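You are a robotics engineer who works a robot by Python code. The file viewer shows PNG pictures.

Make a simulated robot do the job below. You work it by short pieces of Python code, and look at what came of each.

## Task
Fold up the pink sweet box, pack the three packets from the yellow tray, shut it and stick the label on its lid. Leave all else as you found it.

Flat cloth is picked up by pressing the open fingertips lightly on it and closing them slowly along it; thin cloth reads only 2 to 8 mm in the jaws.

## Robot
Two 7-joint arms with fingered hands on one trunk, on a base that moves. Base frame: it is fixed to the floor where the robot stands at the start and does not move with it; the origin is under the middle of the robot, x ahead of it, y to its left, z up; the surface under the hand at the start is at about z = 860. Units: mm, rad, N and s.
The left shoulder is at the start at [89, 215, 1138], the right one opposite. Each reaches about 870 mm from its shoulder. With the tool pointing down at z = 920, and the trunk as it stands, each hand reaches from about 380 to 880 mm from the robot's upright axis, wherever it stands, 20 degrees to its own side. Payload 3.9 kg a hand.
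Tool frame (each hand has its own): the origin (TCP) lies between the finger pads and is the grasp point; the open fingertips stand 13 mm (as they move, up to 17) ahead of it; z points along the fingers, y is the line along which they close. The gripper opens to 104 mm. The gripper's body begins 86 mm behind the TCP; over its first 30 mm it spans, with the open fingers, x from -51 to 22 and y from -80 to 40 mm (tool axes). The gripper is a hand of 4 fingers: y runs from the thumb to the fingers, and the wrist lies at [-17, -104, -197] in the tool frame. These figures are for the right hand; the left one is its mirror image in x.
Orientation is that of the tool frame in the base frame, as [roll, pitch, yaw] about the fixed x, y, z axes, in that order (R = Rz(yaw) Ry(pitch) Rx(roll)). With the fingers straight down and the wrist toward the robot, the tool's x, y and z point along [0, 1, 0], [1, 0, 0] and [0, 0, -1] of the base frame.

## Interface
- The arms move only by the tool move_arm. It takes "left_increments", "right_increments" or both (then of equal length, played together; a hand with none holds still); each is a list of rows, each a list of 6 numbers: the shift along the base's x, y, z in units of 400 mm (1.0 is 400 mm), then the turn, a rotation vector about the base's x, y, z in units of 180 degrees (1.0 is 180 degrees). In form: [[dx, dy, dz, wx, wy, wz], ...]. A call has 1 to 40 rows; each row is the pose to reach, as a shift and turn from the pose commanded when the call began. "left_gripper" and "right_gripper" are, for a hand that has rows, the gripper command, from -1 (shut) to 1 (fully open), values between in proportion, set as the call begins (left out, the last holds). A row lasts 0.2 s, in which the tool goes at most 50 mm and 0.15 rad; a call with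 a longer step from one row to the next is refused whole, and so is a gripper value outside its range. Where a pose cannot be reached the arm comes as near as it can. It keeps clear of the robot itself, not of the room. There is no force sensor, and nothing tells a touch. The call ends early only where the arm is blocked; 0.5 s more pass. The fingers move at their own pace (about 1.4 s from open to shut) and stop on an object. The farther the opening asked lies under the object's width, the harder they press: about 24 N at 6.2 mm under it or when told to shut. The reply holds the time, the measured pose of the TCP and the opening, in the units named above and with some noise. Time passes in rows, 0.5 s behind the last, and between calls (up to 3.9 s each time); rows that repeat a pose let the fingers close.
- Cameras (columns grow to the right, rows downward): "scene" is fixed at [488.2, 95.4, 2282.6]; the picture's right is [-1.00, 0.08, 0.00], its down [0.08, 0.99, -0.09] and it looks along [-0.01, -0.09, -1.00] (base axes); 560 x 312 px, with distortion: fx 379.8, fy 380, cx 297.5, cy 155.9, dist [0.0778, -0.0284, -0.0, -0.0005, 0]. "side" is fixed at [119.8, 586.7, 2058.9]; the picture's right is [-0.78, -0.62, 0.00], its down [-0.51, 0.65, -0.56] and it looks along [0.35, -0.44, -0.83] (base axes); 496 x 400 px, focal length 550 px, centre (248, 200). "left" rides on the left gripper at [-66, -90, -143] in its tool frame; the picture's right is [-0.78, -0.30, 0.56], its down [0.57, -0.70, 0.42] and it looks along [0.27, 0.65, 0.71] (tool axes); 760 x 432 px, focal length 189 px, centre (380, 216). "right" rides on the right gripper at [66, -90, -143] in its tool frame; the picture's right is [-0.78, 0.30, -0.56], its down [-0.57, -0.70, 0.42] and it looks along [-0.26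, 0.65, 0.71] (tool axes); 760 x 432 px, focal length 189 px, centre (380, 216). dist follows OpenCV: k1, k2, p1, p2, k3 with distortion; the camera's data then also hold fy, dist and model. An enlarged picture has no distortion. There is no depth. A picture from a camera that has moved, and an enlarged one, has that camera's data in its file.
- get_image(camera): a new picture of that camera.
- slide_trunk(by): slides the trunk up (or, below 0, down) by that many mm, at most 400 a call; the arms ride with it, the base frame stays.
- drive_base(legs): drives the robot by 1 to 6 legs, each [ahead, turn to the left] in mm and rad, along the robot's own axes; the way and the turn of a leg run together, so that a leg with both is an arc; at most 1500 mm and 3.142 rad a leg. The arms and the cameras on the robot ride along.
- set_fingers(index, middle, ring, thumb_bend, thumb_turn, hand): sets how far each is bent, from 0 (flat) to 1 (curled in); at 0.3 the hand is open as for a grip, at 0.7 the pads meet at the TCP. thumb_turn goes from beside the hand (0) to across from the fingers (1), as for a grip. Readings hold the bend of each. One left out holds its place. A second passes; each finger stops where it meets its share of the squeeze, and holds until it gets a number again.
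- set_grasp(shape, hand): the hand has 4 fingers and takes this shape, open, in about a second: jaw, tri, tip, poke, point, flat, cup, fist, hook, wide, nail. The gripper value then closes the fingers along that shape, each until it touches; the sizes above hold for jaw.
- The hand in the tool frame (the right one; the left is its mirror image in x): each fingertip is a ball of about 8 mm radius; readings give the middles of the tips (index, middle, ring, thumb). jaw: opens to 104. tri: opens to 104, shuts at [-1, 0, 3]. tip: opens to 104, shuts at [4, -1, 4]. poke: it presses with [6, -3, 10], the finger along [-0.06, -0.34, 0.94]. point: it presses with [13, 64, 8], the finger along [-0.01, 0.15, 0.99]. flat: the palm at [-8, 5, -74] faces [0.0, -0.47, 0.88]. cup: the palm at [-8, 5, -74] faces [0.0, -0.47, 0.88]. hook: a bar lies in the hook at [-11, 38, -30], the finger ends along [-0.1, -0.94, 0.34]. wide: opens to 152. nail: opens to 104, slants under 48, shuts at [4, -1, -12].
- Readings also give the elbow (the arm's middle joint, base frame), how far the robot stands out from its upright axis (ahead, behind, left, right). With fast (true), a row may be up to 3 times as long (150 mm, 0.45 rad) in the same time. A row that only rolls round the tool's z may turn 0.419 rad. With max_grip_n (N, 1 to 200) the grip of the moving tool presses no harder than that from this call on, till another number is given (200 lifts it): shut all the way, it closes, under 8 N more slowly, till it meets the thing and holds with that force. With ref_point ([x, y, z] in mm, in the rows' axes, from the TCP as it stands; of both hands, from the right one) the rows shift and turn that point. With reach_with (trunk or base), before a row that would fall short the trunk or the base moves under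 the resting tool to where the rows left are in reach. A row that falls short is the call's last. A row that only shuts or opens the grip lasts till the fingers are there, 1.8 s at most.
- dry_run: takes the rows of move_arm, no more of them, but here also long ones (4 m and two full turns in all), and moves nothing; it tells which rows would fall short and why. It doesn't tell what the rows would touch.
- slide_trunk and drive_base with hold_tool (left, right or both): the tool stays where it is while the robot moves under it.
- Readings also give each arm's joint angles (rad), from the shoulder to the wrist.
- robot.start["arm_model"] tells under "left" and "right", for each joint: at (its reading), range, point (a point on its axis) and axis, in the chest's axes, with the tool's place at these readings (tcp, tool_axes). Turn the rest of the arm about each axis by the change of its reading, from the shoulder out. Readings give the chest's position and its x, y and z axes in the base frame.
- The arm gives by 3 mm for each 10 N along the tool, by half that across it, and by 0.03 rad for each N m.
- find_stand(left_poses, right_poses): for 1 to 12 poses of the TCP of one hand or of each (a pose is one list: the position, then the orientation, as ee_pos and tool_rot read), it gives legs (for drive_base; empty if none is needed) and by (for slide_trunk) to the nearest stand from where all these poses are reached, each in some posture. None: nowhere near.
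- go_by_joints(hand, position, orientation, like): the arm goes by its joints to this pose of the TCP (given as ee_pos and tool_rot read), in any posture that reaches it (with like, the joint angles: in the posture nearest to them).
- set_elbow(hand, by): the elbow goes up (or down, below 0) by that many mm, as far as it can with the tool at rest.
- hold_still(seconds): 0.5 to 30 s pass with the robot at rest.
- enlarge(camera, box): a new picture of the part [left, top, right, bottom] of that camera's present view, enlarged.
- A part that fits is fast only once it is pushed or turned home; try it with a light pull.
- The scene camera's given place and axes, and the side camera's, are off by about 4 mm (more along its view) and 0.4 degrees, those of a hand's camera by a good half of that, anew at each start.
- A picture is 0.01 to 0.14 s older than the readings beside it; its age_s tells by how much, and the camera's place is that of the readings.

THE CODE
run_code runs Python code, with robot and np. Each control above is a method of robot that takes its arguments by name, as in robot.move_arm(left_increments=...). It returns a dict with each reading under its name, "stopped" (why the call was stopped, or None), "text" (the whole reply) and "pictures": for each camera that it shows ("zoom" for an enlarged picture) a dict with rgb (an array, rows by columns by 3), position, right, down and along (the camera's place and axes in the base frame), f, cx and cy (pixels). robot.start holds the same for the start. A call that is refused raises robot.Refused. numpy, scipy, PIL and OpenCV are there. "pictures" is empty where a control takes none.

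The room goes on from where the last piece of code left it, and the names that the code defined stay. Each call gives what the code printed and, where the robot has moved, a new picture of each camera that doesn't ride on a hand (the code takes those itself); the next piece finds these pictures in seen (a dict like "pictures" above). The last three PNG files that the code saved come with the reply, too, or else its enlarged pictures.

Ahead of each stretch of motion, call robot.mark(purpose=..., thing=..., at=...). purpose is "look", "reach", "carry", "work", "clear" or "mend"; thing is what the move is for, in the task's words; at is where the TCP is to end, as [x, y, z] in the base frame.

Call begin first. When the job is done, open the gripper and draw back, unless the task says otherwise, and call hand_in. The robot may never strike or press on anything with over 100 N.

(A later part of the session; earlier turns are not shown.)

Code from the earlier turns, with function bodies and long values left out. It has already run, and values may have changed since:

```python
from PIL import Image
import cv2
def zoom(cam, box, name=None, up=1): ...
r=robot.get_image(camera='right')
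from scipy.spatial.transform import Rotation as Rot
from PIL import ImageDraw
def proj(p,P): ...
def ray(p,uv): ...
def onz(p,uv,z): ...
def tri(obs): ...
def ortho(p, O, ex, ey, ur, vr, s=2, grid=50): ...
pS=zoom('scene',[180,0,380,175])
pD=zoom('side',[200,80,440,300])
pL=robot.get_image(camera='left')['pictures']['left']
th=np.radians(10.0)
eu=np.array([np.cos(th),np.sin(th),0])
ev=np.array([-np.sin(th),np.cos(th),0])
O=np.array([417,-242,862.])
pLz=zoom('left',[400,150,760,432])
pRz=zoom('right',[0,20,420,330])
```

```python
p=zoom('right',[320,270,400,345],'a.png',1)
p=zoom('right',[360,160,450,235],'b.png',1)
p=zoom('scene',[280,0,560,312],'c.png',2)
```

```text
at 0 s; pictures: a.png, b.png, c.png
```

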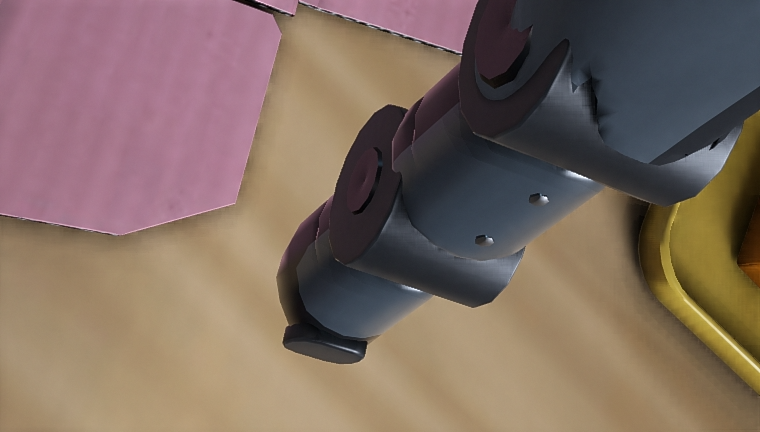

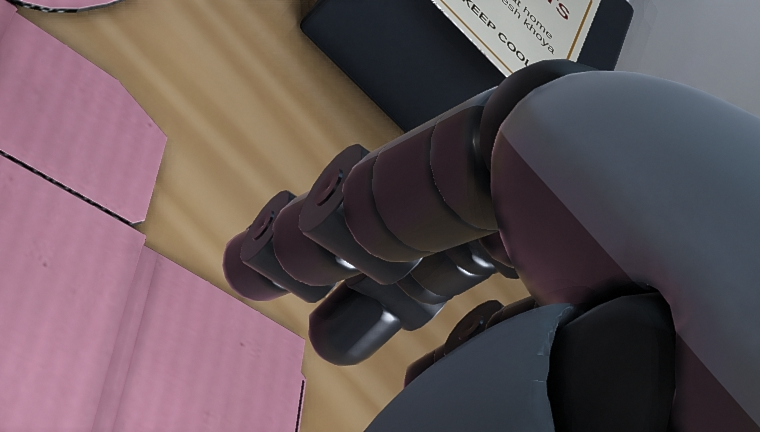

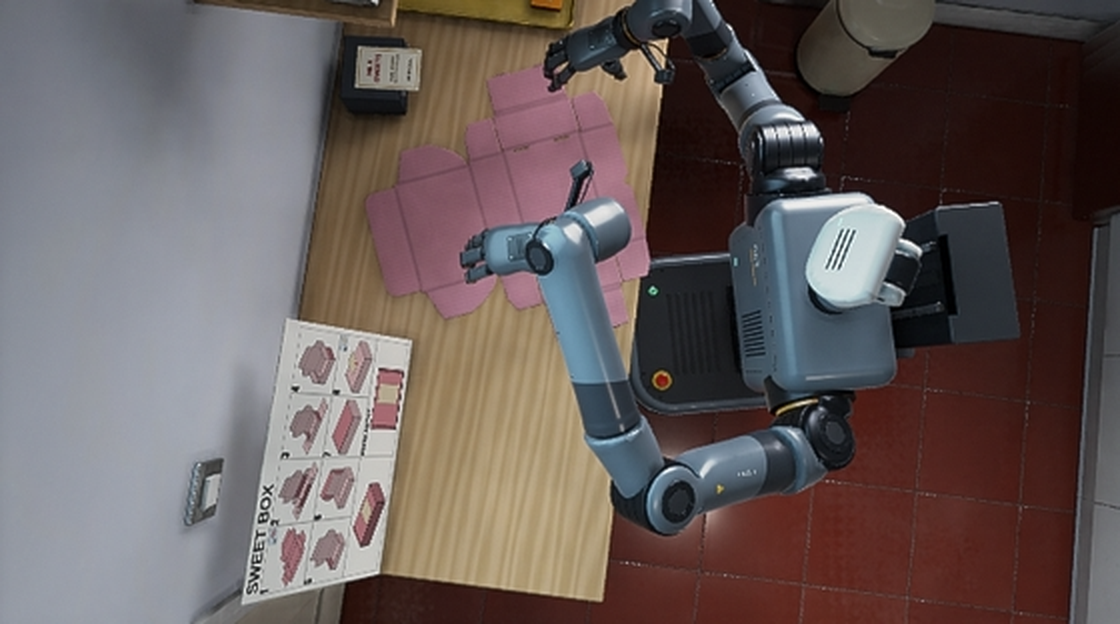

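```python
r=robot.get_image(camera='scene'); pS0=r['pictures']['scene']; print({k:v for k,v in pS0.items() if k!='rgb'})
r=robot.get_image(camera='side'); pD0=r['pictures']['side']
a=ortho(pS0,[0,0,860],[1,0,0],[0,1,0],(50,1050),(-1100,600),0.7,100); b=ortho(pD0,[0,0,860],[1,0,0],[0,1,0],(50,1050),(-1100,600),0.7,100)
a.save('a.png'); b.save('b.png')
p=zoom('right',[130,240,350,330],'c.png',2)
```

```text
{'position': array([ 488.2,   95.4, 2282.6]), 'right': array([-1. ,  0.1,  0. ]), 'down': array([ 0.1,  1. , -0.1]), 'along': array([-0. , -0.1, -1. ]), 'f': 379.8, 'cx': 297.5, 'cy': 155.9, 'fy': 380.0, 'dist': array([ 0.1, -0. , -0. , -0. ,  0. ]), 'model': 'radial', 'age_s': 0.059}
at 0 s; pictures: a.png, b.png, c.png
```

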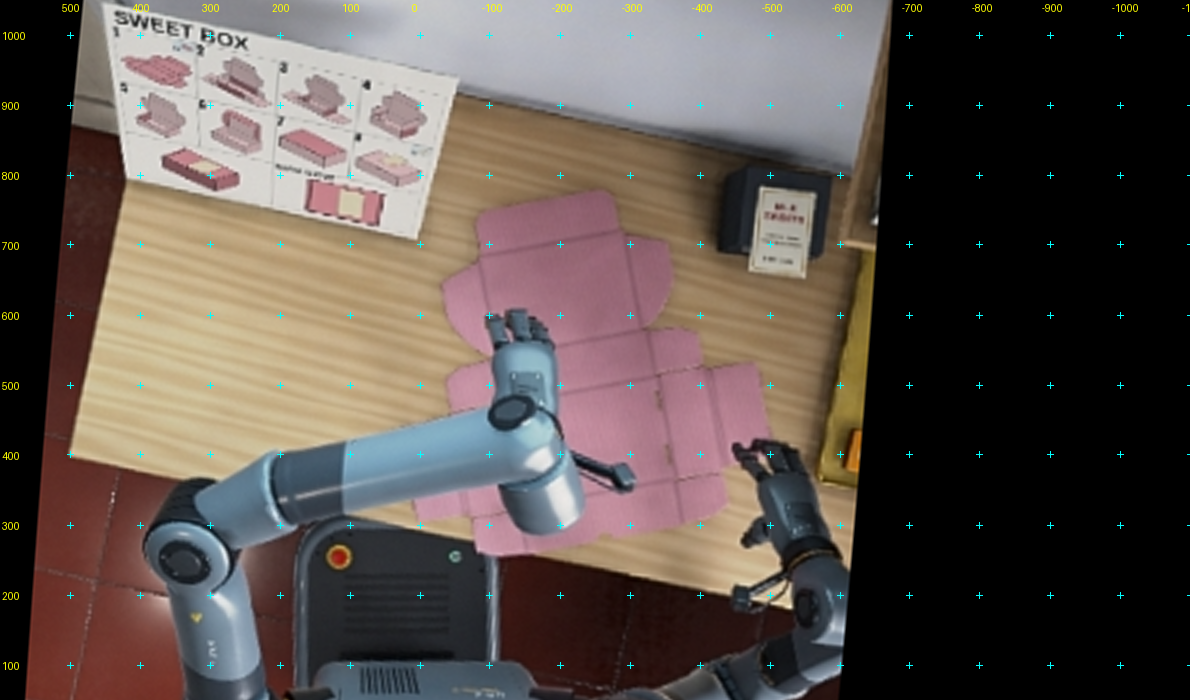

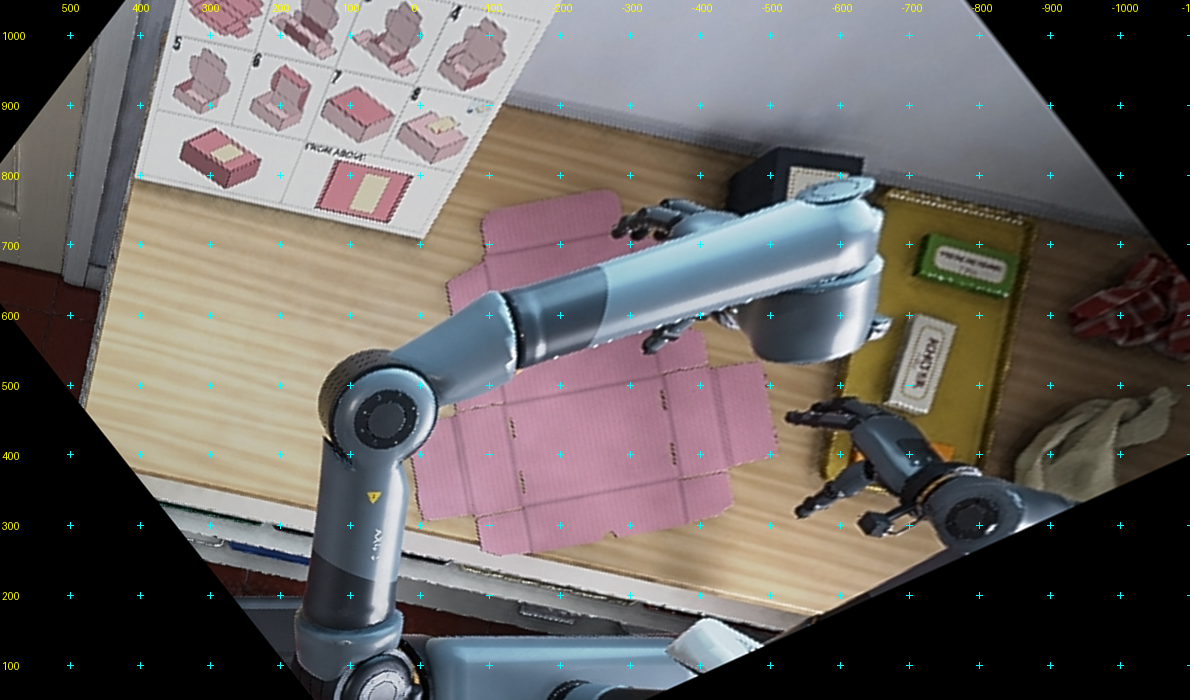

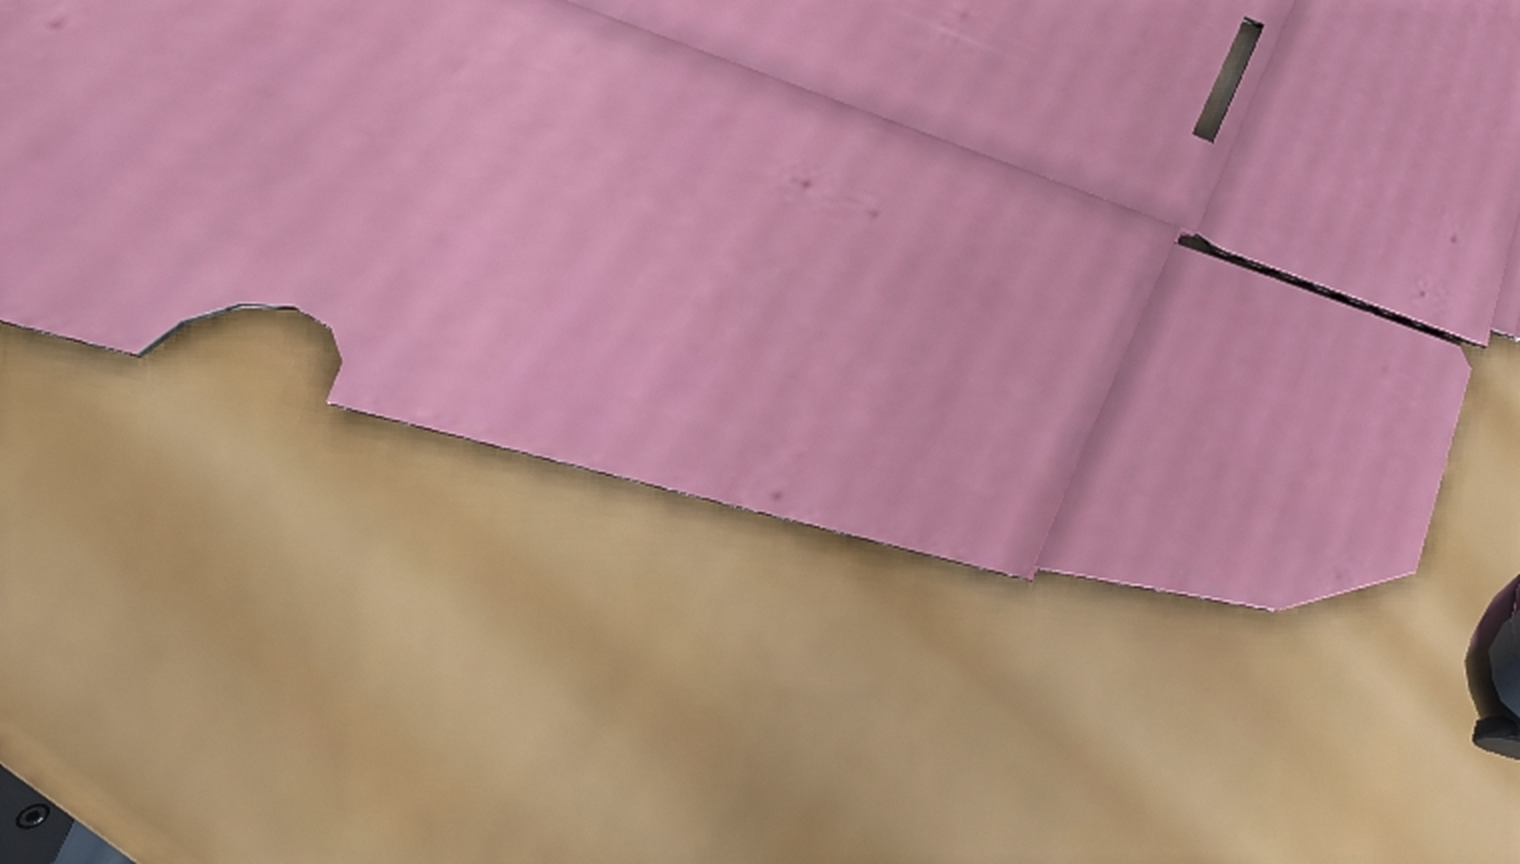

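```python
p=zoom('side',[385,75,470,145],'a.png',2)
p=zoom('side',[262,85,345,155],'b.png',2)
p=zoom('scene',[292,0,385,55],'c.png',2)
```

```text
at 0 s; pictures: a.png, b.png, c.png
```

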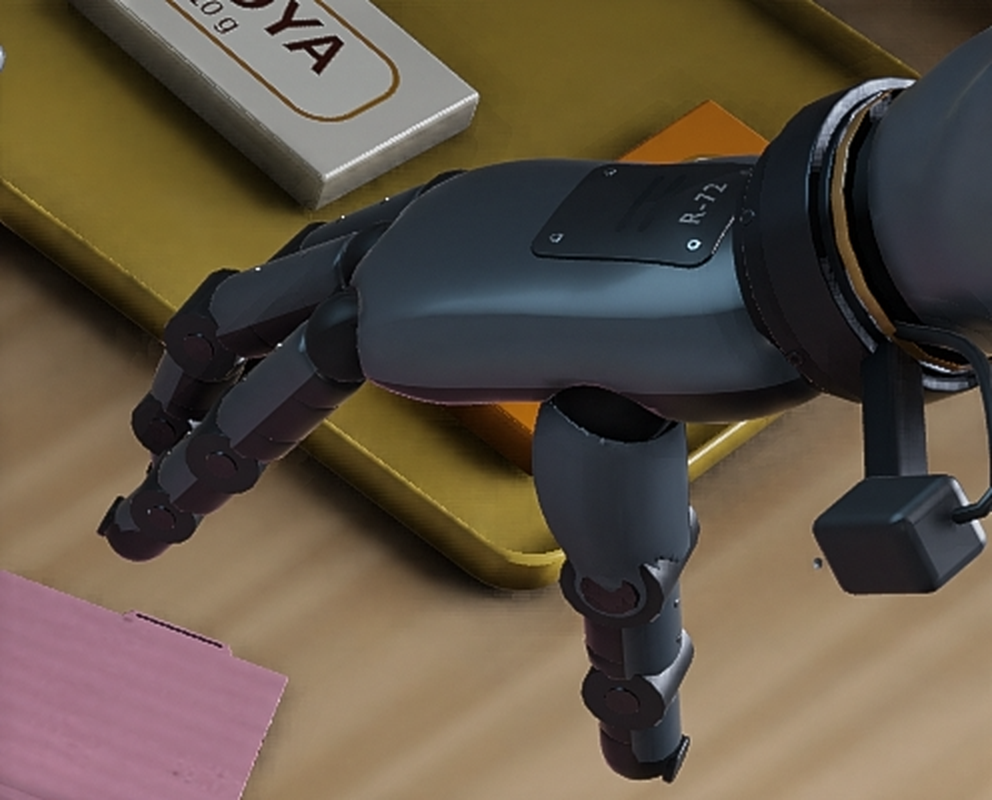

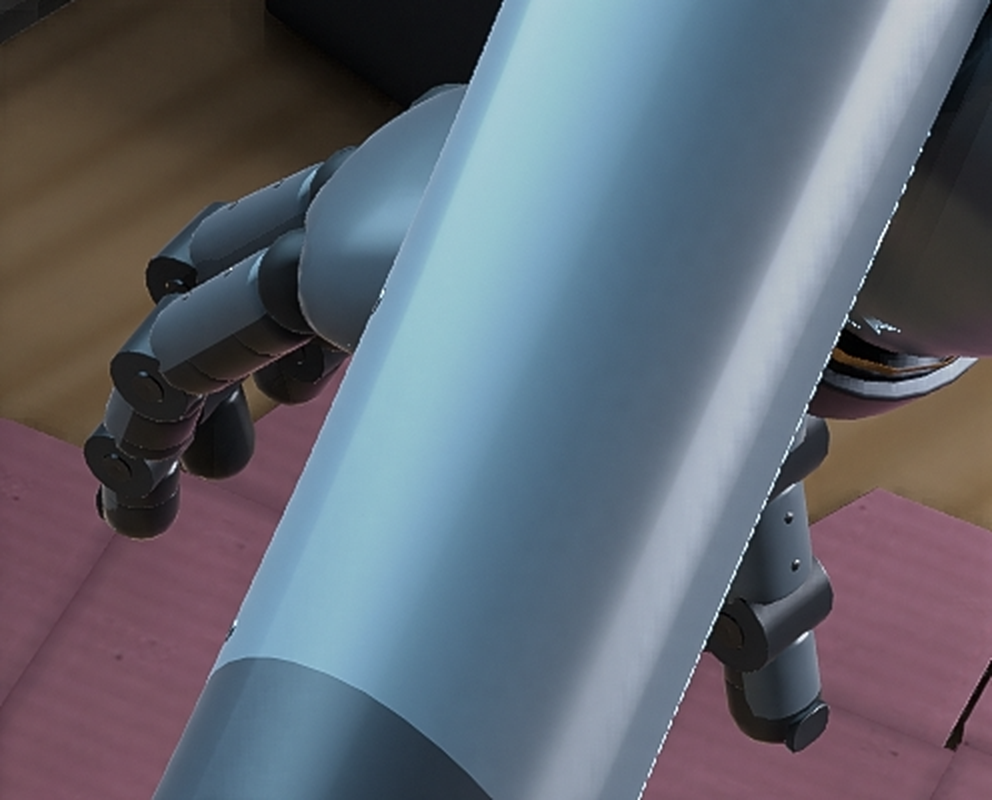

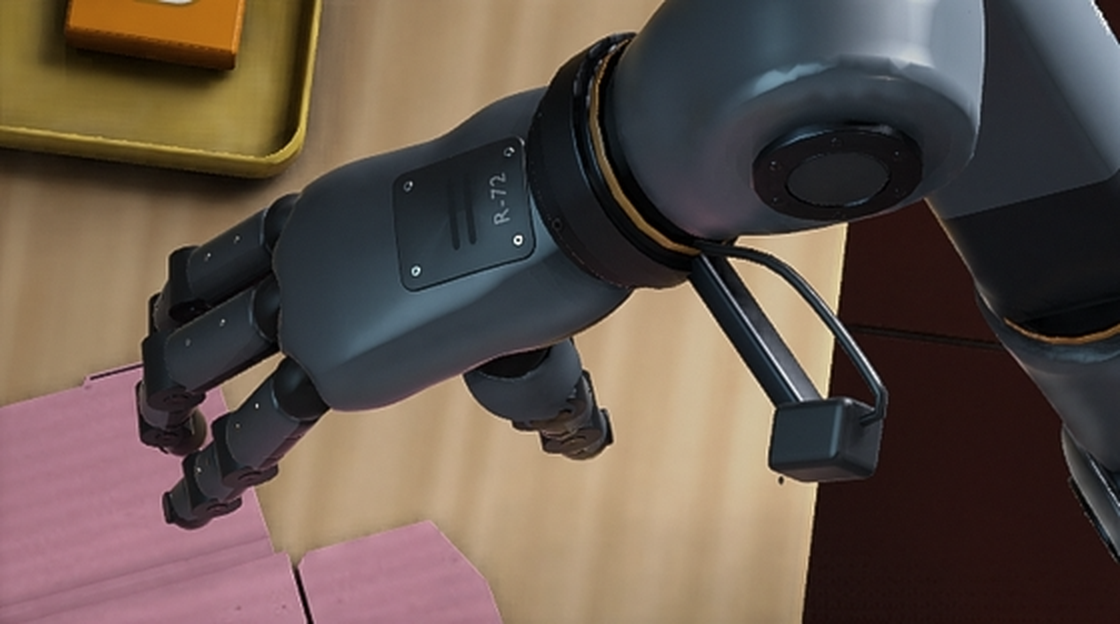

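```python
from scipy.optimize import least_squares
def Rm(rpy): return Rot.from_euler('xyz',rpy).as_matrix()
st=robot.start
def o2w(X,Y): return O+(380-Y/2)*eu+(290-X/2)*ev
feat={'side':{'BL':(366,679),'BR':(805,674),'FL':(367,835),'FR':(806,831),'N':(585,1019),'WL':(254,239),'EFR':(953,1008),'RIB':(1099,613)},
'right':{'BL':(367,692),'BR':(800,689),'FL':(367,847),'FR':(801,844),'N':(586,1028),'WL':(257,257),'WR':(906,252),'EFR':(948,1013),'RIB':(1091,630),'LIB':(74,636)},
'left':{'BL':(360,686),'BR':(797,683),'FL':(361,842),'FR':(798,840),'N':(580,1025),'WL':(251,244),'WR':(905,242),'RIB':(1092,625),'LIB':(68,630)}}
ortho(pS,O,eu,ev,(-170,380),(-290,290),2,grid=25).save('a.png')
# hand joints
pa=zoom('side',[385,75,470,145]); pc=zoom('scene',[292,0,385,55])
Rr=Rm(st['right_tool_rot']); tr=np.array(st['right_ee_pos'])
for n,a,c in [('tip',(138,533),(190,508)),('dip',(160,517),(222,508)),('pip',(222,461),(257,473)),('mcp',(335,335),(300,393)),('thtip',(635,752),(582,437)),('cam',(900,535),(825,440)),('nail',(100,533),(165,520))]:
    X,res=tri([(pa,np.array(a)/2),(pc,np.array(c)/2)])
    print(n,Rr.T@(X-tr),res)
pz=zoom('scene',[280,0,560,312])
for n,uv,z in [('bin foot',(830,100),0),('bin l',(798,60),0),('bin top',(935,30),450),('base fl',(640,400),250),('base fr',(650,258),250),('back',(1018,335),500),('back2',(1000,203),500),('cab',(1075,215),0),('wall',(1080,500),0),('wallr',(1000,30),0)]:
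    print(n,onz(pz,np.array(uv)/2,z))
```

```text
tip [18.5 63.6 -0.8] [1.5 1.5]
dip [ 26.9  56.2 -18.5] [0.2 0.2]
pip [ 26.7  46.9 -42.8] [0.1 0.1]
mcp [ 20.2  35.3 -84.1] [0.6 0.6]
thtip [  7.1 -55.1  -2.1] [0.4 0.4]
cam [  75.3  -95.7 -159.5] [0.5 0.5]
nail [20.2 71.3  3. ] [1.4 1.4]
bin foot [-480.  -677.5    0. ]
bin l [-396.6 -811.1    0. ]
bin top [-568.4 -681.   450. ]
base fl [217.1 172.4 250. ]
base fr [ 155.2 -200.6  250. ]
back [-638.2   85.3  500. ]
back2 [-638.5 -227.2  500. ]
cab [-1174.8  -262.8     0. ]
wall [-1068.5   575.3     0. ]
wallr [-1027.4  -855.3     0. ]
at 0 s; pictures: a.png
```

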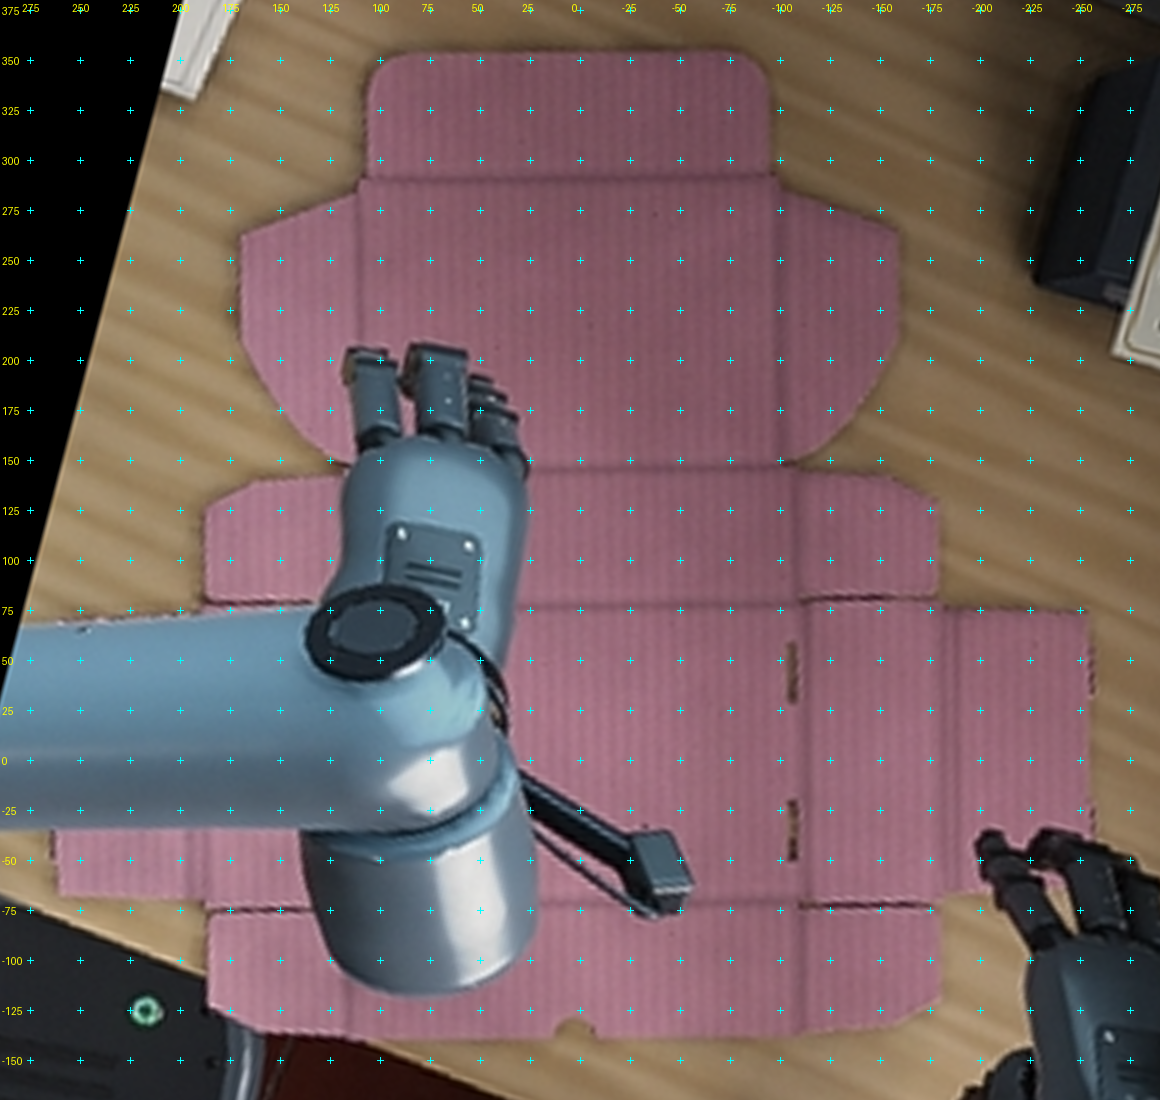

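```python
feat['scene']={'BR':(793,674),'FR':(793,830),'N':(574,1018),'WL':(240,236),'WR':(898,231),'EFR':(940,1002),'RIB':(1087,611)}
def tipsw(st,h):
    return np.array(st[h+'_ee_pos'])+np.array(st[h+'_fingertips'])@Rm(st[h+'_tool_rot']).T
def overlay(p,pts,rad=8,up=2,col=(0,255,0),lines=()):
    im=Image.fromarray(p['rgb']); im=im.resize((int(im.width*up),int(im.height*up)),Image.LANCZOS); dr=ImageDraw.Draw(im)
    for P in pts:
        uv=proj(p,P)[0]*up; z=(np.array(P)-p['position'])@p['along']; r=rad*p['f']/z*up
        if z>0: dr.ellipse([uv[0]-r,uv[1]-r,uv[0]+r,uv[1]+r],outline=col)
    for L in lines:
        L=np.array(L); Q=np.concatenate([np.linspace(L[i],L[i+1],8) for i in range(len(L)-1)])
        uv=proj(p,Q)*up
        for i in range(len(uv)-1):
            if uv[i].min()>-9000 and uv[i+1].min()>-9000: dr.line([tuple(uv[i]),tuple(uv[i+1])],fill=(0,255,255))
    return im
def cat(ims,name,vert=False):
    if vert:
        W=max(i.width for i in ims);H=sum(i.height for i in ims); o=Image.new('RGB',(W,H));y=0
        for i in ims:o.paste(i,(0,y));y+=i.height
    else:
        W=sum(i.width for i in ims);H=max(i.height for i in ims); o=Image.new('RGB',(W,H));x=0
        for i in ims:o.paste(i,(x,0));x+=i.width
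    o.save(name)
TR=tipsw(st,'right');TL=tipsw(st,'left')
z1=zoom('right',[320,270,400,345]); z2=zoom('right',[360,160,450,235]); z3=zoom('left',[360,270,440,345]); z4=zoom('left',[310,160,400,235])
cat([overlay(z1,TR,up=1),overlay(z2,TR,up=1)],'a.png'); cat([overlay(z3,TL,up=1),overlay(z4,TL,up=1)],'b.png')
pb=zoom('side',[262,85,345,155])
cat([overlay(pa,TR,up=1.5),overlay(pb,TL,up=1.5)],'c.png')
print(proj(pa,TR)*1.5,proj(pb,TL)*1.5,proj(pc,TR)*2, proj(z1,TR),proj(z2,TR),proj(z3,TL),proj(z4,TL))
```

```text
[[119.1 401.6]
 [153.7 360.2]
 [200.4 306.5]
 [497.4 563.9]] [[235.8 287.5]
 [178.7 343.3]
 [121.6 391.4]
 [596.9 538.1]] [[205.7 486.7]
 [197.8 417.1]
 [195.8 333.9]
 [595.4 417. ]] [[ 531.3 -382.2]
 [ 612.1 -317. ]
 [ 710.5 -253.7]
 [ 352.8  271.1]] [[272.1 251.4]
 [352.9 316.6]
 [451.3 379.9]
 [ 93.6 904.7]] [[ 246.  -372.9]
 [ 160.5 -305.9]
 [  62.6 -246.3]
 [ 423.8  287.5]] [[505.2 260.7]
 [419.7 327.7]
 [321.8 387.3]
 [683.  921.1]]
at 0 s; pictures: a.png, b.png, c.png
```

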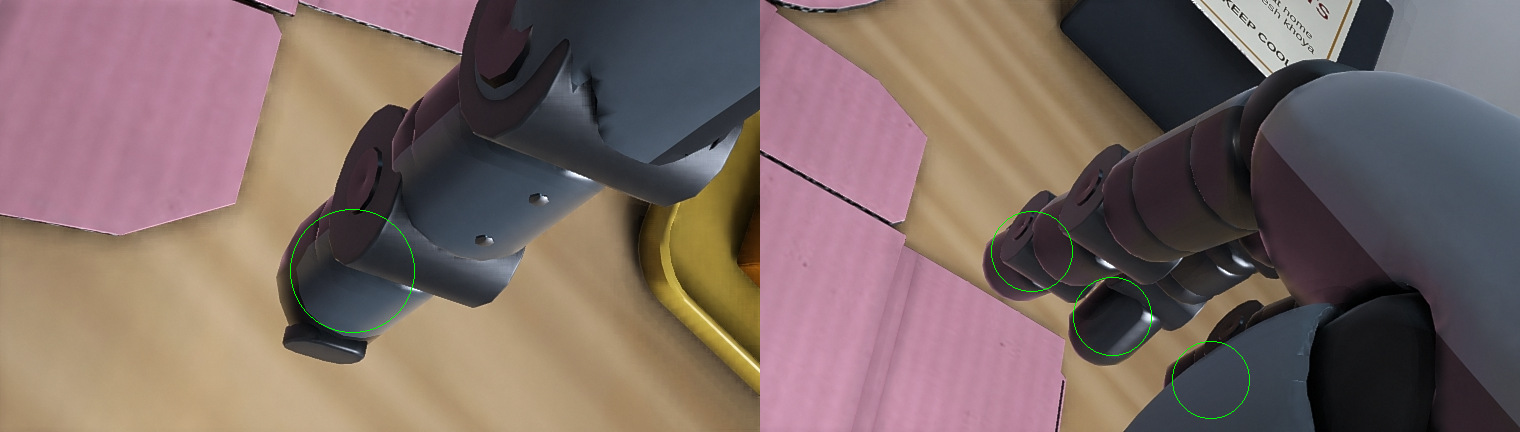

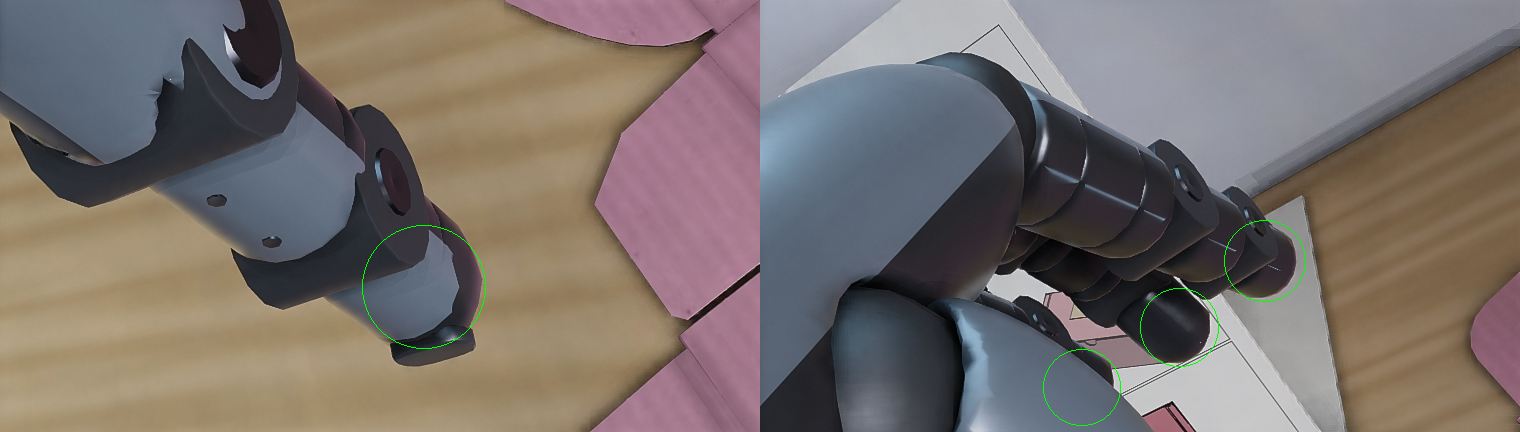

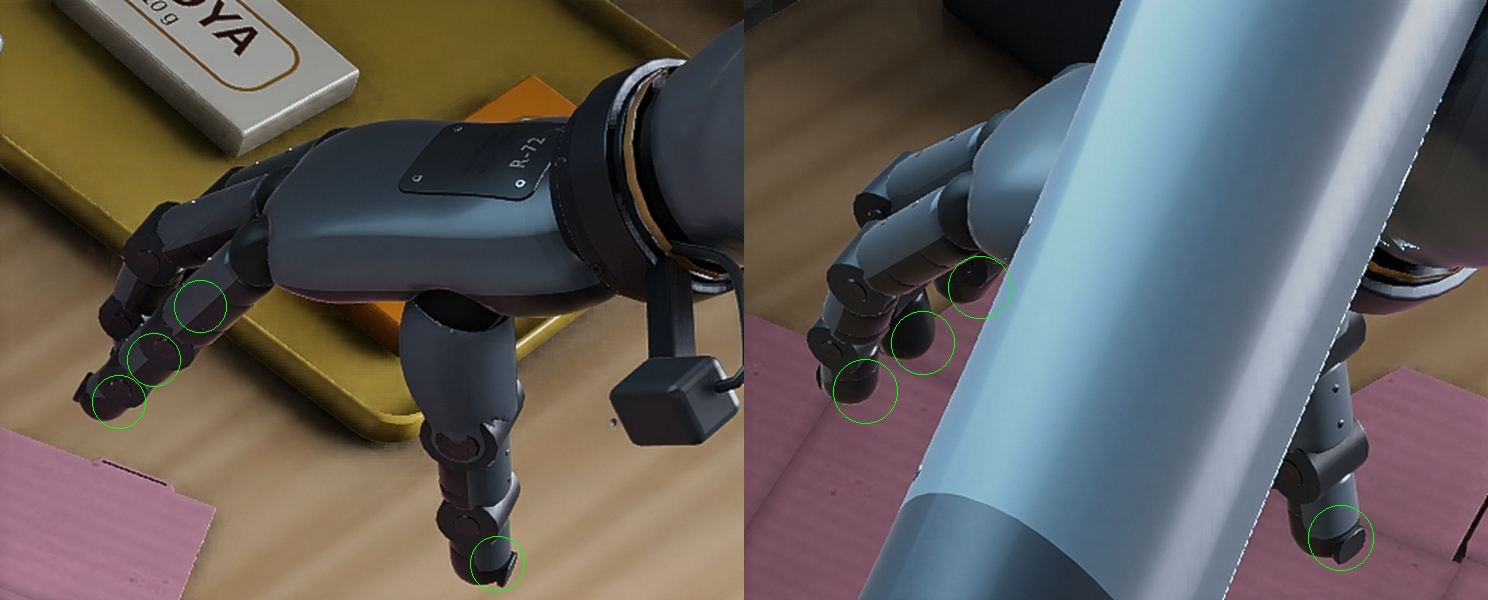

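```python
CAL={c:np.zeros(6) for c in ('scene','side','left','right')}
def fix(p,cam,c=None):
    c=CAL[cam] if c is None else c
    A=np.stack([p['right'],p['down'],p['along']],1)
    U,_,Vt=np.linalg.svd(A);A=U@Vt
    q=dict(p); q['position']=np.array(p['position'])+A@c[:3]
    B=A@Rot.from_rotvec(c[3:]).as_matrix()
    q['right'],q['down'],q['along']=B[:,0],B[:,1],B[:,2]; return q
src={'scene':pS,'side':pD,'left':pLz,'right':pRz}
OBS=[]  # cam,p,uv,id or xyz,sigma mm
for c,f in feat.items():
    for k,(X,Y) in f.items(): OBS.append((c,src[c],proj(src[c],o2w(X,Y))[0],k,0.7))
for c,p,uv,P in [('right',z1,(341,277),TR[3]),('right',z2,(264,260),TR[0]),('right',z2,(349,325),TR[1]),('left',z3,(418,282),TL[3]),('left',z4,(495,257),TL[0]),('left',z4,(410,322),TL[1]),
  ('side',pa,np.array((104,395))/1.5,TR[0]),('side',pa,np.array((477,558))/1.5,TR[3]),('side',pb,np.array((106,377))/1.5,TL[2]),('side',pb,np.array((165,331))/1.5,TL[1]),('side',pb,np.array((576,527))/1.5,TL[3]),
  ('scene',pc,np.array((190,505))/2,TR[0]),('scene',pc,np.array((583,434))/2,TR[3])]:
    OBS.append((c,p,np.array(uv,float),P,1.0))
ids=sorted({o[3] for o in OBS if isinstance(o[3],str)})
cams=list(CAL)
def BA(zprior=(861.5,3)):
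    def f(x):
        C={c:x[6*i:6*i+6] for i,c in enumerate(cams)}; z=x[24]; pts={k:np.array([x[25+2*i],x[26+2*i],z]) for i,k in enumerate(ids)}
        r=[(z-zprior[0])/zprior[1]]
        for c in cams:
            s=1 if c in('scene','side') else .55
            r+=list(C[c]/np.array([4,4,7,.007,.007,.007])/s*1.3)
        for c,p,uv,k,sg in OBS:
            q=fix(p,c,C[c]); P=pts[k] if isinstance(k,str) else k
            d=(P-q['position'])@q['along']
            r+=list((proj(q,P)[0]-uv)*d/q['f']/sg)
        return np.array(r)
    x0=np.concatenate([np.zeros(24),[862]]+[o2w(*[f_[k] for f_ in feat.values() if k in f_][0])[:2] for k in ids])
    s=least_squares(f,x0,x_scale=np.concatenate([np.tile([1,1,1,.002,.002,.002],4),np.ones(len(x0)-24)]))
    cov=np.linalg.inv(s.jac.T@s.jac)
    for i,c in enumerate(cams): CAL[c]=s.x[6*i:6*i+6]; print(c,CAL[c][:3],np.degrees(CAL[c][3:]).round(2).tolist())
    print('z',s.x[24],np.sqrt(cov[24,24]),'rms',np.sqrt(np.mean(s.fun**2)))
    return {k:np.array([s.x[25+2*i],s.x[26+2*i],s.x[24]]) for i,k in enumerate(ids)}
PT=BA()
C0=np.mean([PT[k] for k in('BL','BR','FL','FR')],0); dv=PT['BL']+PT['FL']-PT['BR']-PT['FR']+PT['LIB']-PT['RIB']+PT['WL']-PT['WR']; th=np.arctan2(-dv[0],dv[1]); print(C0,np.degrees(th))
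eu=np.array([np.cos(th),np.sin(th),0]);ev=np.array([-np.sin(th),np.cos(th),0])
for k in ids: print(k,(PT[k]-C0)@eu,(PT[k]-C0)@ev)
AM=st['arm_model']
def fk(h,q,full=False):
    m=AM[h]; R=np.eye(3);t=np.zeros(3); J=[]
    for i in range(7):
        a=np.array(m['axis'][i]);a=a/np.linalg.norm(a);p=np.array(m['point'][i])
        J.append((R@p+t,R@a))
        Ri=Rot.from_rotvec(a*(q[i]-m['at'][i])).as_matrix()
        t=R@(p-Ri@p)+t;R=R@Ri
    return R@np.array(m['tcp'])+t, R@np.array(m['tool_axes']).T, J
for h in('left','right'):
    print(fk(h,AM[h]['at'])[:2]); print(np.round([j[0] for j in fk(h,np.zeros(7))[2]]),np.round([j[1] for j in fk(h,np.zeros(7))[2]],2),fk(h,np.zeros(7))[:2])
```

```text
scene [ 0.2 -1.3  5.7] [0.23, 0.16, 0.08]
side [2.4 1.6 0.4] [-0.06, 0.08, -0.05]
left [ 1.1 -0.  -1. ] [-0.14, 0.03, -0.19]
right [ 0.9 -1.1 -2.7] [-0.01, 0.11, -0.08]
z 862.2594632527862 0.9852119707289602 rms 0.5926471871888827
[ 414.4 -243.9  862.3] 10.517463040777828
BL 39.01425334653624 109.20889934406833
BR 39.20513664427989 -109.50106586098744
EFR -126.26089084051358 -182.3695431601509
FL -39.05482877435627 109.6090264260894
FR -39.16456121645987 -109.31685990917032
LIB 67.7745996651855 255.66575138960474
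N -131.34907228428906 0.5702293915430419
RIB 68.01398370668893 -257.06998148568044
WL 259.5177530813537 162.92042845684486
WR 259.19721818421027 -164.45511163892098
(array([501.5, -97.3,  53. ]), array([[ 0.,  1.,  0.],
       [ 1.,  0., -0.],
       [-0.,  0., -1.]]))
[[  70.  154.    0.]
 [  70.  223.    0.]
 [  70.  223.  -87.]
 [  99.  223. -289.]
 [  70.  223. -398.]
 [  70.  285. -630.]
 [  70.  285. -685.]] [[ 0.  -1.  -0.3]
 [ 1.  -0.   0. ]
 [-0.   0.   1. ]
 [ 0.  -1.   0. ]
 [-0.   0.   1. ]
 [ 0.  -1.   0. ]
 [ 0.   0.   1. ]] (array([  34.9,  268. , -849.9]), array([[ 0. ,  0.8, -0.6],
       [ 1. , -0. , -0. ],
       [-0. , -0.6, -0.8]]))
(array([ 350.3, -416.5, -112.7]), array([[-0.,  1., -0.],
       [ 1.,  0., -0.],
       [-0., -0., -1.]]))
[[  70. -153.    0.]
 [  70. -223.    0.]
 [  70. -223.  -87.]
 [ 100. -223. -289.]
 [  70. -223. -398.]
 [  70. -285. -630.]
 [  70. -285. -685.]] [[ 0.  -1.   0.3]
 [-1.  -0.  -0. ]
 [ 0.  -0.  -1. ]
 [-0.  -1.   0. ]
 [ 0.  -0.  -1. ]
 [-0.  -1.   0. ]
 [ 0.  -0.  -1. ]] (array([  35.1, -267.8, -849.7]), array([[-0. ,  0.8, -0.6],
       [ 1. , -0. , -0. ],
       [-0. , -0.6, -0.8]]))
at 0 s; pictures: none, as the robot has not moved
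```

```python
ZT=860.7
BOX={'c':np.array([414.4,-243.9,ZT]),'th':np.radians(10.5)}
def Rz(a): return Rot.from_euler('z',a).as_matrix()
def b2w(p): return BOX['c']+np.array(p,float)@Rz(BOX['th']).T
def w2b(P): return (np.array(P,float)-BOX['c'])@Rz(BOX['th'])
def Rb(psi,tau=0,rho=0):
    # tool orientation in box frame; psi heading of tool y, tau: fingers tilt toward +y, rho: fingers tilt toward +x
    ps,ta,ro=np.radians([psi,tau,rho]); yh=np.array([np.cos(ps),np.sin(ps),0]); x=np.array([-np.sin(ps),np.cos(ps),0]); w=np.array([0,0,1.])
    z=-w*np.cos(ta)+yh*np.sin(ta); y=yh*np.cos(ta)+w*np.sin(ta)
    R=np.stack([x,y,z],1)
    return Rot.from_rotvec(yh*(-ro)*(-1)).as_matrix()@R if False else Rot.from_rotvec(yh*ro).as_matrix()@R
def Rw(psi,tau=0,rho=0): return Rz(BOX['th'])@Rb(psi,tau,rho)
print(Rb(0,0,20))
def ik(h,P,R,q0,chest,head,it=60,pull=0.15):
    Rc=Rz(head); p=Rc.T@(P-chest); Rt=Rc.T@R
    rg=np.array(AM[h]['range']); mid=rg.mean(1); half=(rg[:,1]-rg[:,0])/2; q=np.array(q0,float)
    for k in range(it):
        t,Rq,J=fk(h,q)
        e=np.concatenate([(p-t)/300,Rot.from_matrix(Rt@Rq.T).as_rotvec()])
        Jm=np.array([np.concatenate([np.cross(a,t-o)/300,a]) for o,a in J]).T
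        Ji=Jm.T@np.linalg.inv(Jm@Jm.T+1e-3*np.eye(6))
        s=(q-mid)/half; g=-s**5*pull*(k<it-8)
        dq=Ji@e+(np.eye(7)-np.linalg.pinv(Jm)@Jm)@g
        dq*=min(1,0.4/max(1e-9,np.abs(dq).max()))
        q=np.clip(q+dq,rg[:,0],rg[:,1])
    t,Rq,J=fk(h,q)
    return q,np.linalg.norm(p-t)+300*np.linalg.norm(Rot.from_matrix(Rt@Rq.T).as_rotvec()),np.min(half-np.abs(q-mid)),chest+Rc@J[3][0]
qL0=np.array(st['left_joint angles']);qR0=np.array(st['right_joint angles'])
poses={'left':[((20,55,12),-60,0),((20,55,12),-90,0),((0,255,5),-90,0),((0,110,130),-90,0),((0,100,30),-90,0),((230,165,5),-90,0),((349,40,5),0,0),((120,100,170),-90,20),((-140,60,5),0,0)],
'right':[((20,-55,12),60,0),((20,-55,12),90,0),((0,-255,5),90,0),((0,-110,130),90,0),((0,-100,30),90,0),((230,-165,5),90,0),((349,-40,5),0,0),((120,-100,170),90,20),((-140,-60,5),0,0)]}
for stand in [(-60,-300,0,1110),(-100,-330,10,1110),(-100,-330,10,1250),(-60,-300,0,1250)]:
    ch=np.array([stand[0],stand[1],stand[3]]);hd=np.radians(stand[2]); print(stand)
    for h in poses:
        out=[]
        for p,ps,ta in poses[h]:
            q,e,m,el=ik(h,b2w(p),Rw(ps,ta),qL0 if h=='left' else qR0,ch,hd); out.append(f'{e:.0f}/{m:.2f}/{el[2]:.0f}')
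        print(h,out)
    for P,ps in [((670,-780,880),-20),((530,-715,880),70),((410,-680,880),-12)]:
        q,e,m,el=ik('right',np.array(P),Rb(ps,0),qR0,ch,hd); print(f'{e:.0f}/{m:.2f}',end=' ')
    print()
```

```text
[[ 0.   1.   0. ]
 [ 0.9  0.   0.3]
 [ 0.3  0.  -0.9]]
(-60, -300, 0, 1110)
left ['60/0.00/1133', '313/0.00/992', '456/0.00/955', '278/0.00/986', '322/0.00/979', '630/0.00/1090', '0/0.36/1112', '392/0.00/994', '39/0.00/1263']
right ['0/0.30/940', '0/0.70/1015', '0/0.59/1041', '0/0.64/1102', '0/0.69/1029', '166/0.00/1107', '160/0.00/1127', '0/0.50/1073', '237/0.00/822']
25/0.00 0/0.49 0/0.02 
(-100, -330, 10, 1110)
left ['142/0.00/1075', '381/0.00/1001', '503/0.00/984', '343/0.00/1021', '381/0.00/994', '845/0.00/1074', '176/0.00/1063', '511/0.00/1085', '0/0.11/1224']
right ['0/0.29/939', '0/0.70/1012', '0/0.59/1039', '0/0.64/1098', '0/0.68/1027', '181/0.00/1106', '180/0.00/1127', '0/0.49/1071', '255/0.00/821']
25/0.00 0/0.51 0/0.00 
(-100, -330, 10, 1250)
left ['187/0.00/1174', '466/0.00/1100', '599/0.00/1095', '407/0.00/1123', '461/0.00/1099', '918/0.00/1224', '206/0.00/1144', '649/0.00/1202', '0/0.30/1287']
right ['0/0.51/1031', '0/0.80/1081', '0/0.66/1100', '0/0.70/1143', '0/0.76/1088', '255/0.00/1146', '218/0.00/1210', '0/0.55/1140', '268/0.00/999']
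36/0.00 0/0.60 0/0.01 
(-60, -300, 0, 1250)
left ['8/0.00/1297', '390/0.00/1104', '545/0.00/1078', '350/0.00/1114', '399/0.00/1103', '783/0.00/1119', '32/0.25/1156', '482/0.00/1086', '0/0.18/1317']
right ['0/0.52/1030', '0/0.79/1081', '0/0.65/1102', '0/0.69/1145', '0/0.75/1089', '247/0.00/1147', '198/0.00/1209', '0/0.56/1141', '244/0.00/1000']
33/0.00 0/0.58 0/0.04
at 0 s; pictures: none, as the robot has not moved
```

```python
import time
def _rv(a,t):
    K=np.array([[0,-a[2],a[1]],[a[2],0,-a[0]],[-a[1],a[0],0]]); return np.eye(3)+np.sin(t)*K+(1-np.cos(t))*K@K
_A={h:[np.array(a)/np.linalg.norm(a) for a in AM[h]['axis']] for h in AM}; _P={h:np.array(AM[h]['point']) for h in AM}
def fk(h,q,full=False):
    m=AM[h]; R=np.eye(3);t=np.zeros(3); J=[]
    for i in range(7):
        a=_A[h][i];p=_P[h][i]
        J.append((R@p+t,R@a)); Ri=_rv(a,q[i]-m['at'][i])
        t=R@(p-Ri@p)+t;R=R@Ri
    return R@np.array(m['tcp'])+t, R@np.array(m['tool_axes']).T, J
def ik(h,P,R,q0,chest,head,it=40,pull=0.3):
    Rc=Rz(head); p=Rc.T@(P-chest); Rt=Rc.T@R
    rg=np.array(AM[h]['range']); mid=rg.mean(1); half=(rg[:,1]-rg[:,0])/2; q=np.array(q0,float)
    for k in range(it):
        t,Rq,J=fk(h,q)
        e=np.concatenate([(p-t)/300,Rot.from_matrix(Rt@Rq.T).as_rotvec()])
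        o=np.array([j[0] for j in J]);a=np.array([j[1] for j in J])
        Jm=np.concatenate([np.cross(a,t-o)/300,a],1).T
        s=(q-mid)/half; g=-s**7*pull*(k<it-8)
        W=np.ones(7)
        for _ in range(2):
            Jw=Jm*W; Ji=Jw.T@np.linalg.inv(Jw@Jw.T+3e-4*np.eye(6))
            dq=W*(Ji@e+(np.eye(7)-Ji@Jw)@g)
            bad=((q<=rg[:,0]+1e-6)&(dq<0))|((q>=rg[:,1]-1e-6)&(dq>0))
            if not bad.any(): break
            W[bad]=0
        dq*=min(1,0.4/max(1e-9,np.abs(dq).max()))
        q=np.clip(q+dq,rg[:,0],rg[:,1])
    t,Rq,J=fk(h,q)
    return q,np.linalg.norm(p-t)+300*np.linalg.norm(Rot.from_matrix(Rt@Rq.T).as_rotvec()),np.min(half-np.abs(q-mid)),chest+Rc@J[3][0]
np.set_printoptions(precision=2)
qA=np.array([0.5,0.9,0.3,1.8,-2.0,1.6,2.2]); qB=np.array([0.5,0.9,0.3,1.8,1.1,-1.6,-0.5])
t0=time.time()
for stand in [(-80,-320,5,1150)]:
    ch=np.array([stand[0],stand[1],stand[3]]);hd=np.radians(stand[2]); print(stand)
    for h in poses:
        for p,ps,ta in poses[h]:
            print(h,p,ps,ta,end=' | ')
            for q0 in (qA,qB):
                q,e,m,el=ik(h,b2w(p),Rw(ps,ta),q0,ch,hd); print(f'{e:.0f}/{m:.2f}/{el[2]:.0f}',q,end=' | ')
            print()
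print(time.time()-t0)
```

```text
(-80, -320, 5, 1150)
left (20, 55, 12) -60 0 | 0/0.36/915 [ 0.34  0.45 -0.15  1.83 -2.25  1.49  2.65] | 0/0.37/954 [ 0.4   0.71 -0.51  2.14  0.92 -1.33 -0.02] | 
left (20, 55, 12) -90 0 | 0/0.65/995 [ 0.61  0.77 -0.51  1.59 -1.67  1.35  2.21] | 0/0.54/995 [ 0.58  0.8  -0.55  1.97  1.4  -1.34 -0.57] | 
left (0, 255, 5) -90 0 | 0/0.61/1037 [ 0.25  1.15 -0.26  1.58 -1.35  1.4   1.8 ] | 0/0.55/1038 [ 0.2   1.15 -0.16  1.96  1.74 -1.4  -0.98] | 
left (0, 110, 130) -90 0 | 0/0.62/1085 [ 0.74  1.12 -0.52  1.74 -1.32  1.38  2.29] | 0/0.40/1077 [ 0.68  1.11 -0.39  2.11  1.76 -1.4  -0.5 ] | 
left (0, 100, 30) -90 0 | 0/0.64/1010 [ 0.52  0.92 -0.45  1.7  -1.57  1.36  2.19] | 0/0.43/1011 [ 0.49  0.94 -0.45  2.09  1.51 -1.36 -0.59] | 
left (230, 165, 5) -90 0 | 14/0.00/1121 [ 1.27  0.45  0.72  0.05 -2.86  1.51  1.33] | 4/0.46/1107 [ 1.23  0.51 -0.63  0.49  1.6  -1.47 -1.4 ] | 
left (349, 40, 5) 0 0 | 350/0.00/1203 [ 1.59  0.28  0.18  0.03 -2.86  0.55  3.  ] | 59/0.00/1094 [ 1.42  0.03 -1.69  0.03  1.66 -0.78  0.51] | 
left (120, 100, 170) -90 20 | 0/0.54/1059 [ 0.87  0.82 -0.41  1.17 -1.22  1.46  1.97] | 0/0.55/1054 [ 0.83  0.83 -0.28  1.55  1.85 -1.46 -0.81] | 
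left (-140, 60, 5) 0 0 | 140/0.00/885 [-0.53 -0.06 -0.04  2.51 -2.86  1.38  3.  ] | 0/0.08/881 [-0.43 -0.08 -0.89  2.43 -0.74 -1.59  0.46] | 
right (20, -55, 12) 60 0 | 0/0.40/940 [ 0.53  0.45 -0.35  1.67 -2.15  1.42  2.6 ] | 0/0.51/966 [ 0.59  0.62 -0.65  2.    1.   -1.3  -0.11] | 
right (20, -55, 12) 90 0 | 0/0.65/1009 [ 0.8   0.64 -0.68  1.41 -1.62  1.36  2.1 ] | 0/0.65/1008 [ 0.78  0.67 -0.71  1.81  1.45 -1.35 -0.67] | 
right (0, -255, 5) 90 0 | 0/0.56/1039 [ 0.6   1.02 -0.55  1.4  -1.35  1.45  1.73] | 0/0.57/1042 [ 0.56  1.04 -0.47  1.79  1.75 -1.44 -1.05] | 
right (0, -110, 130) 90 0 | 0/0.59/1090 [ 0.96  0.94 -0.72  1.57 -1.31  1.42  2.18] | 0/0.56/1086 [ 0.92  0.95 -0.61  1.95  1.78 -1.42 -0.6 ] | 
right (0, -100, 30) 90 0 | 0/0.63/1021 [ 0.75  0.79 -0.65  1.53 -1.53  1.38  2.09] | 0/0.59/1021 [ 0.72  0.82 -0.64  1.92  1.55 -1.37 -0.69] | 
right (230, -165, 5) 90 0 | 70/0.00/1071 [ 1.18  0.15  0.69  0.43 -2.86  1.69  1.38] | 59/0.45/1111 [ 1.3   0.36 -0.72  0.48  1.6  -1.49 -1.42] | 
right (349, -40, 5) 0 0 | 361/0.00/1206 [ 1.65  0.11  0.19  0.03 -2.86  0.51  3.  ] | 131/0.03/1089 [ 1.43 -0.1  -1.67  0.07  1.66 -0.79  0.47] | 
right (120, -100, 170) 90 20 | 0/0.48/1081 [ 1.09  0.61 -0.55  0.9  -1.22  1.52  1.84] | 0/0.51/1079 [ 1.06  0.64 -0.44  1.3   1.87 -1.5  -0.93] | 
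right (-140, -60, 5) 0 0 | 117/0.00/874 [-0.42  0.02 -0.13  2.51 -2.86  1.46  3.  ] | 0/0.13/871 [-0.32 -0.07 -0.9   2.38 -0.61 -1.61  0.38] | 
0.8116981983184814
at 0 s; pictures: none, as the robot has not moved
```

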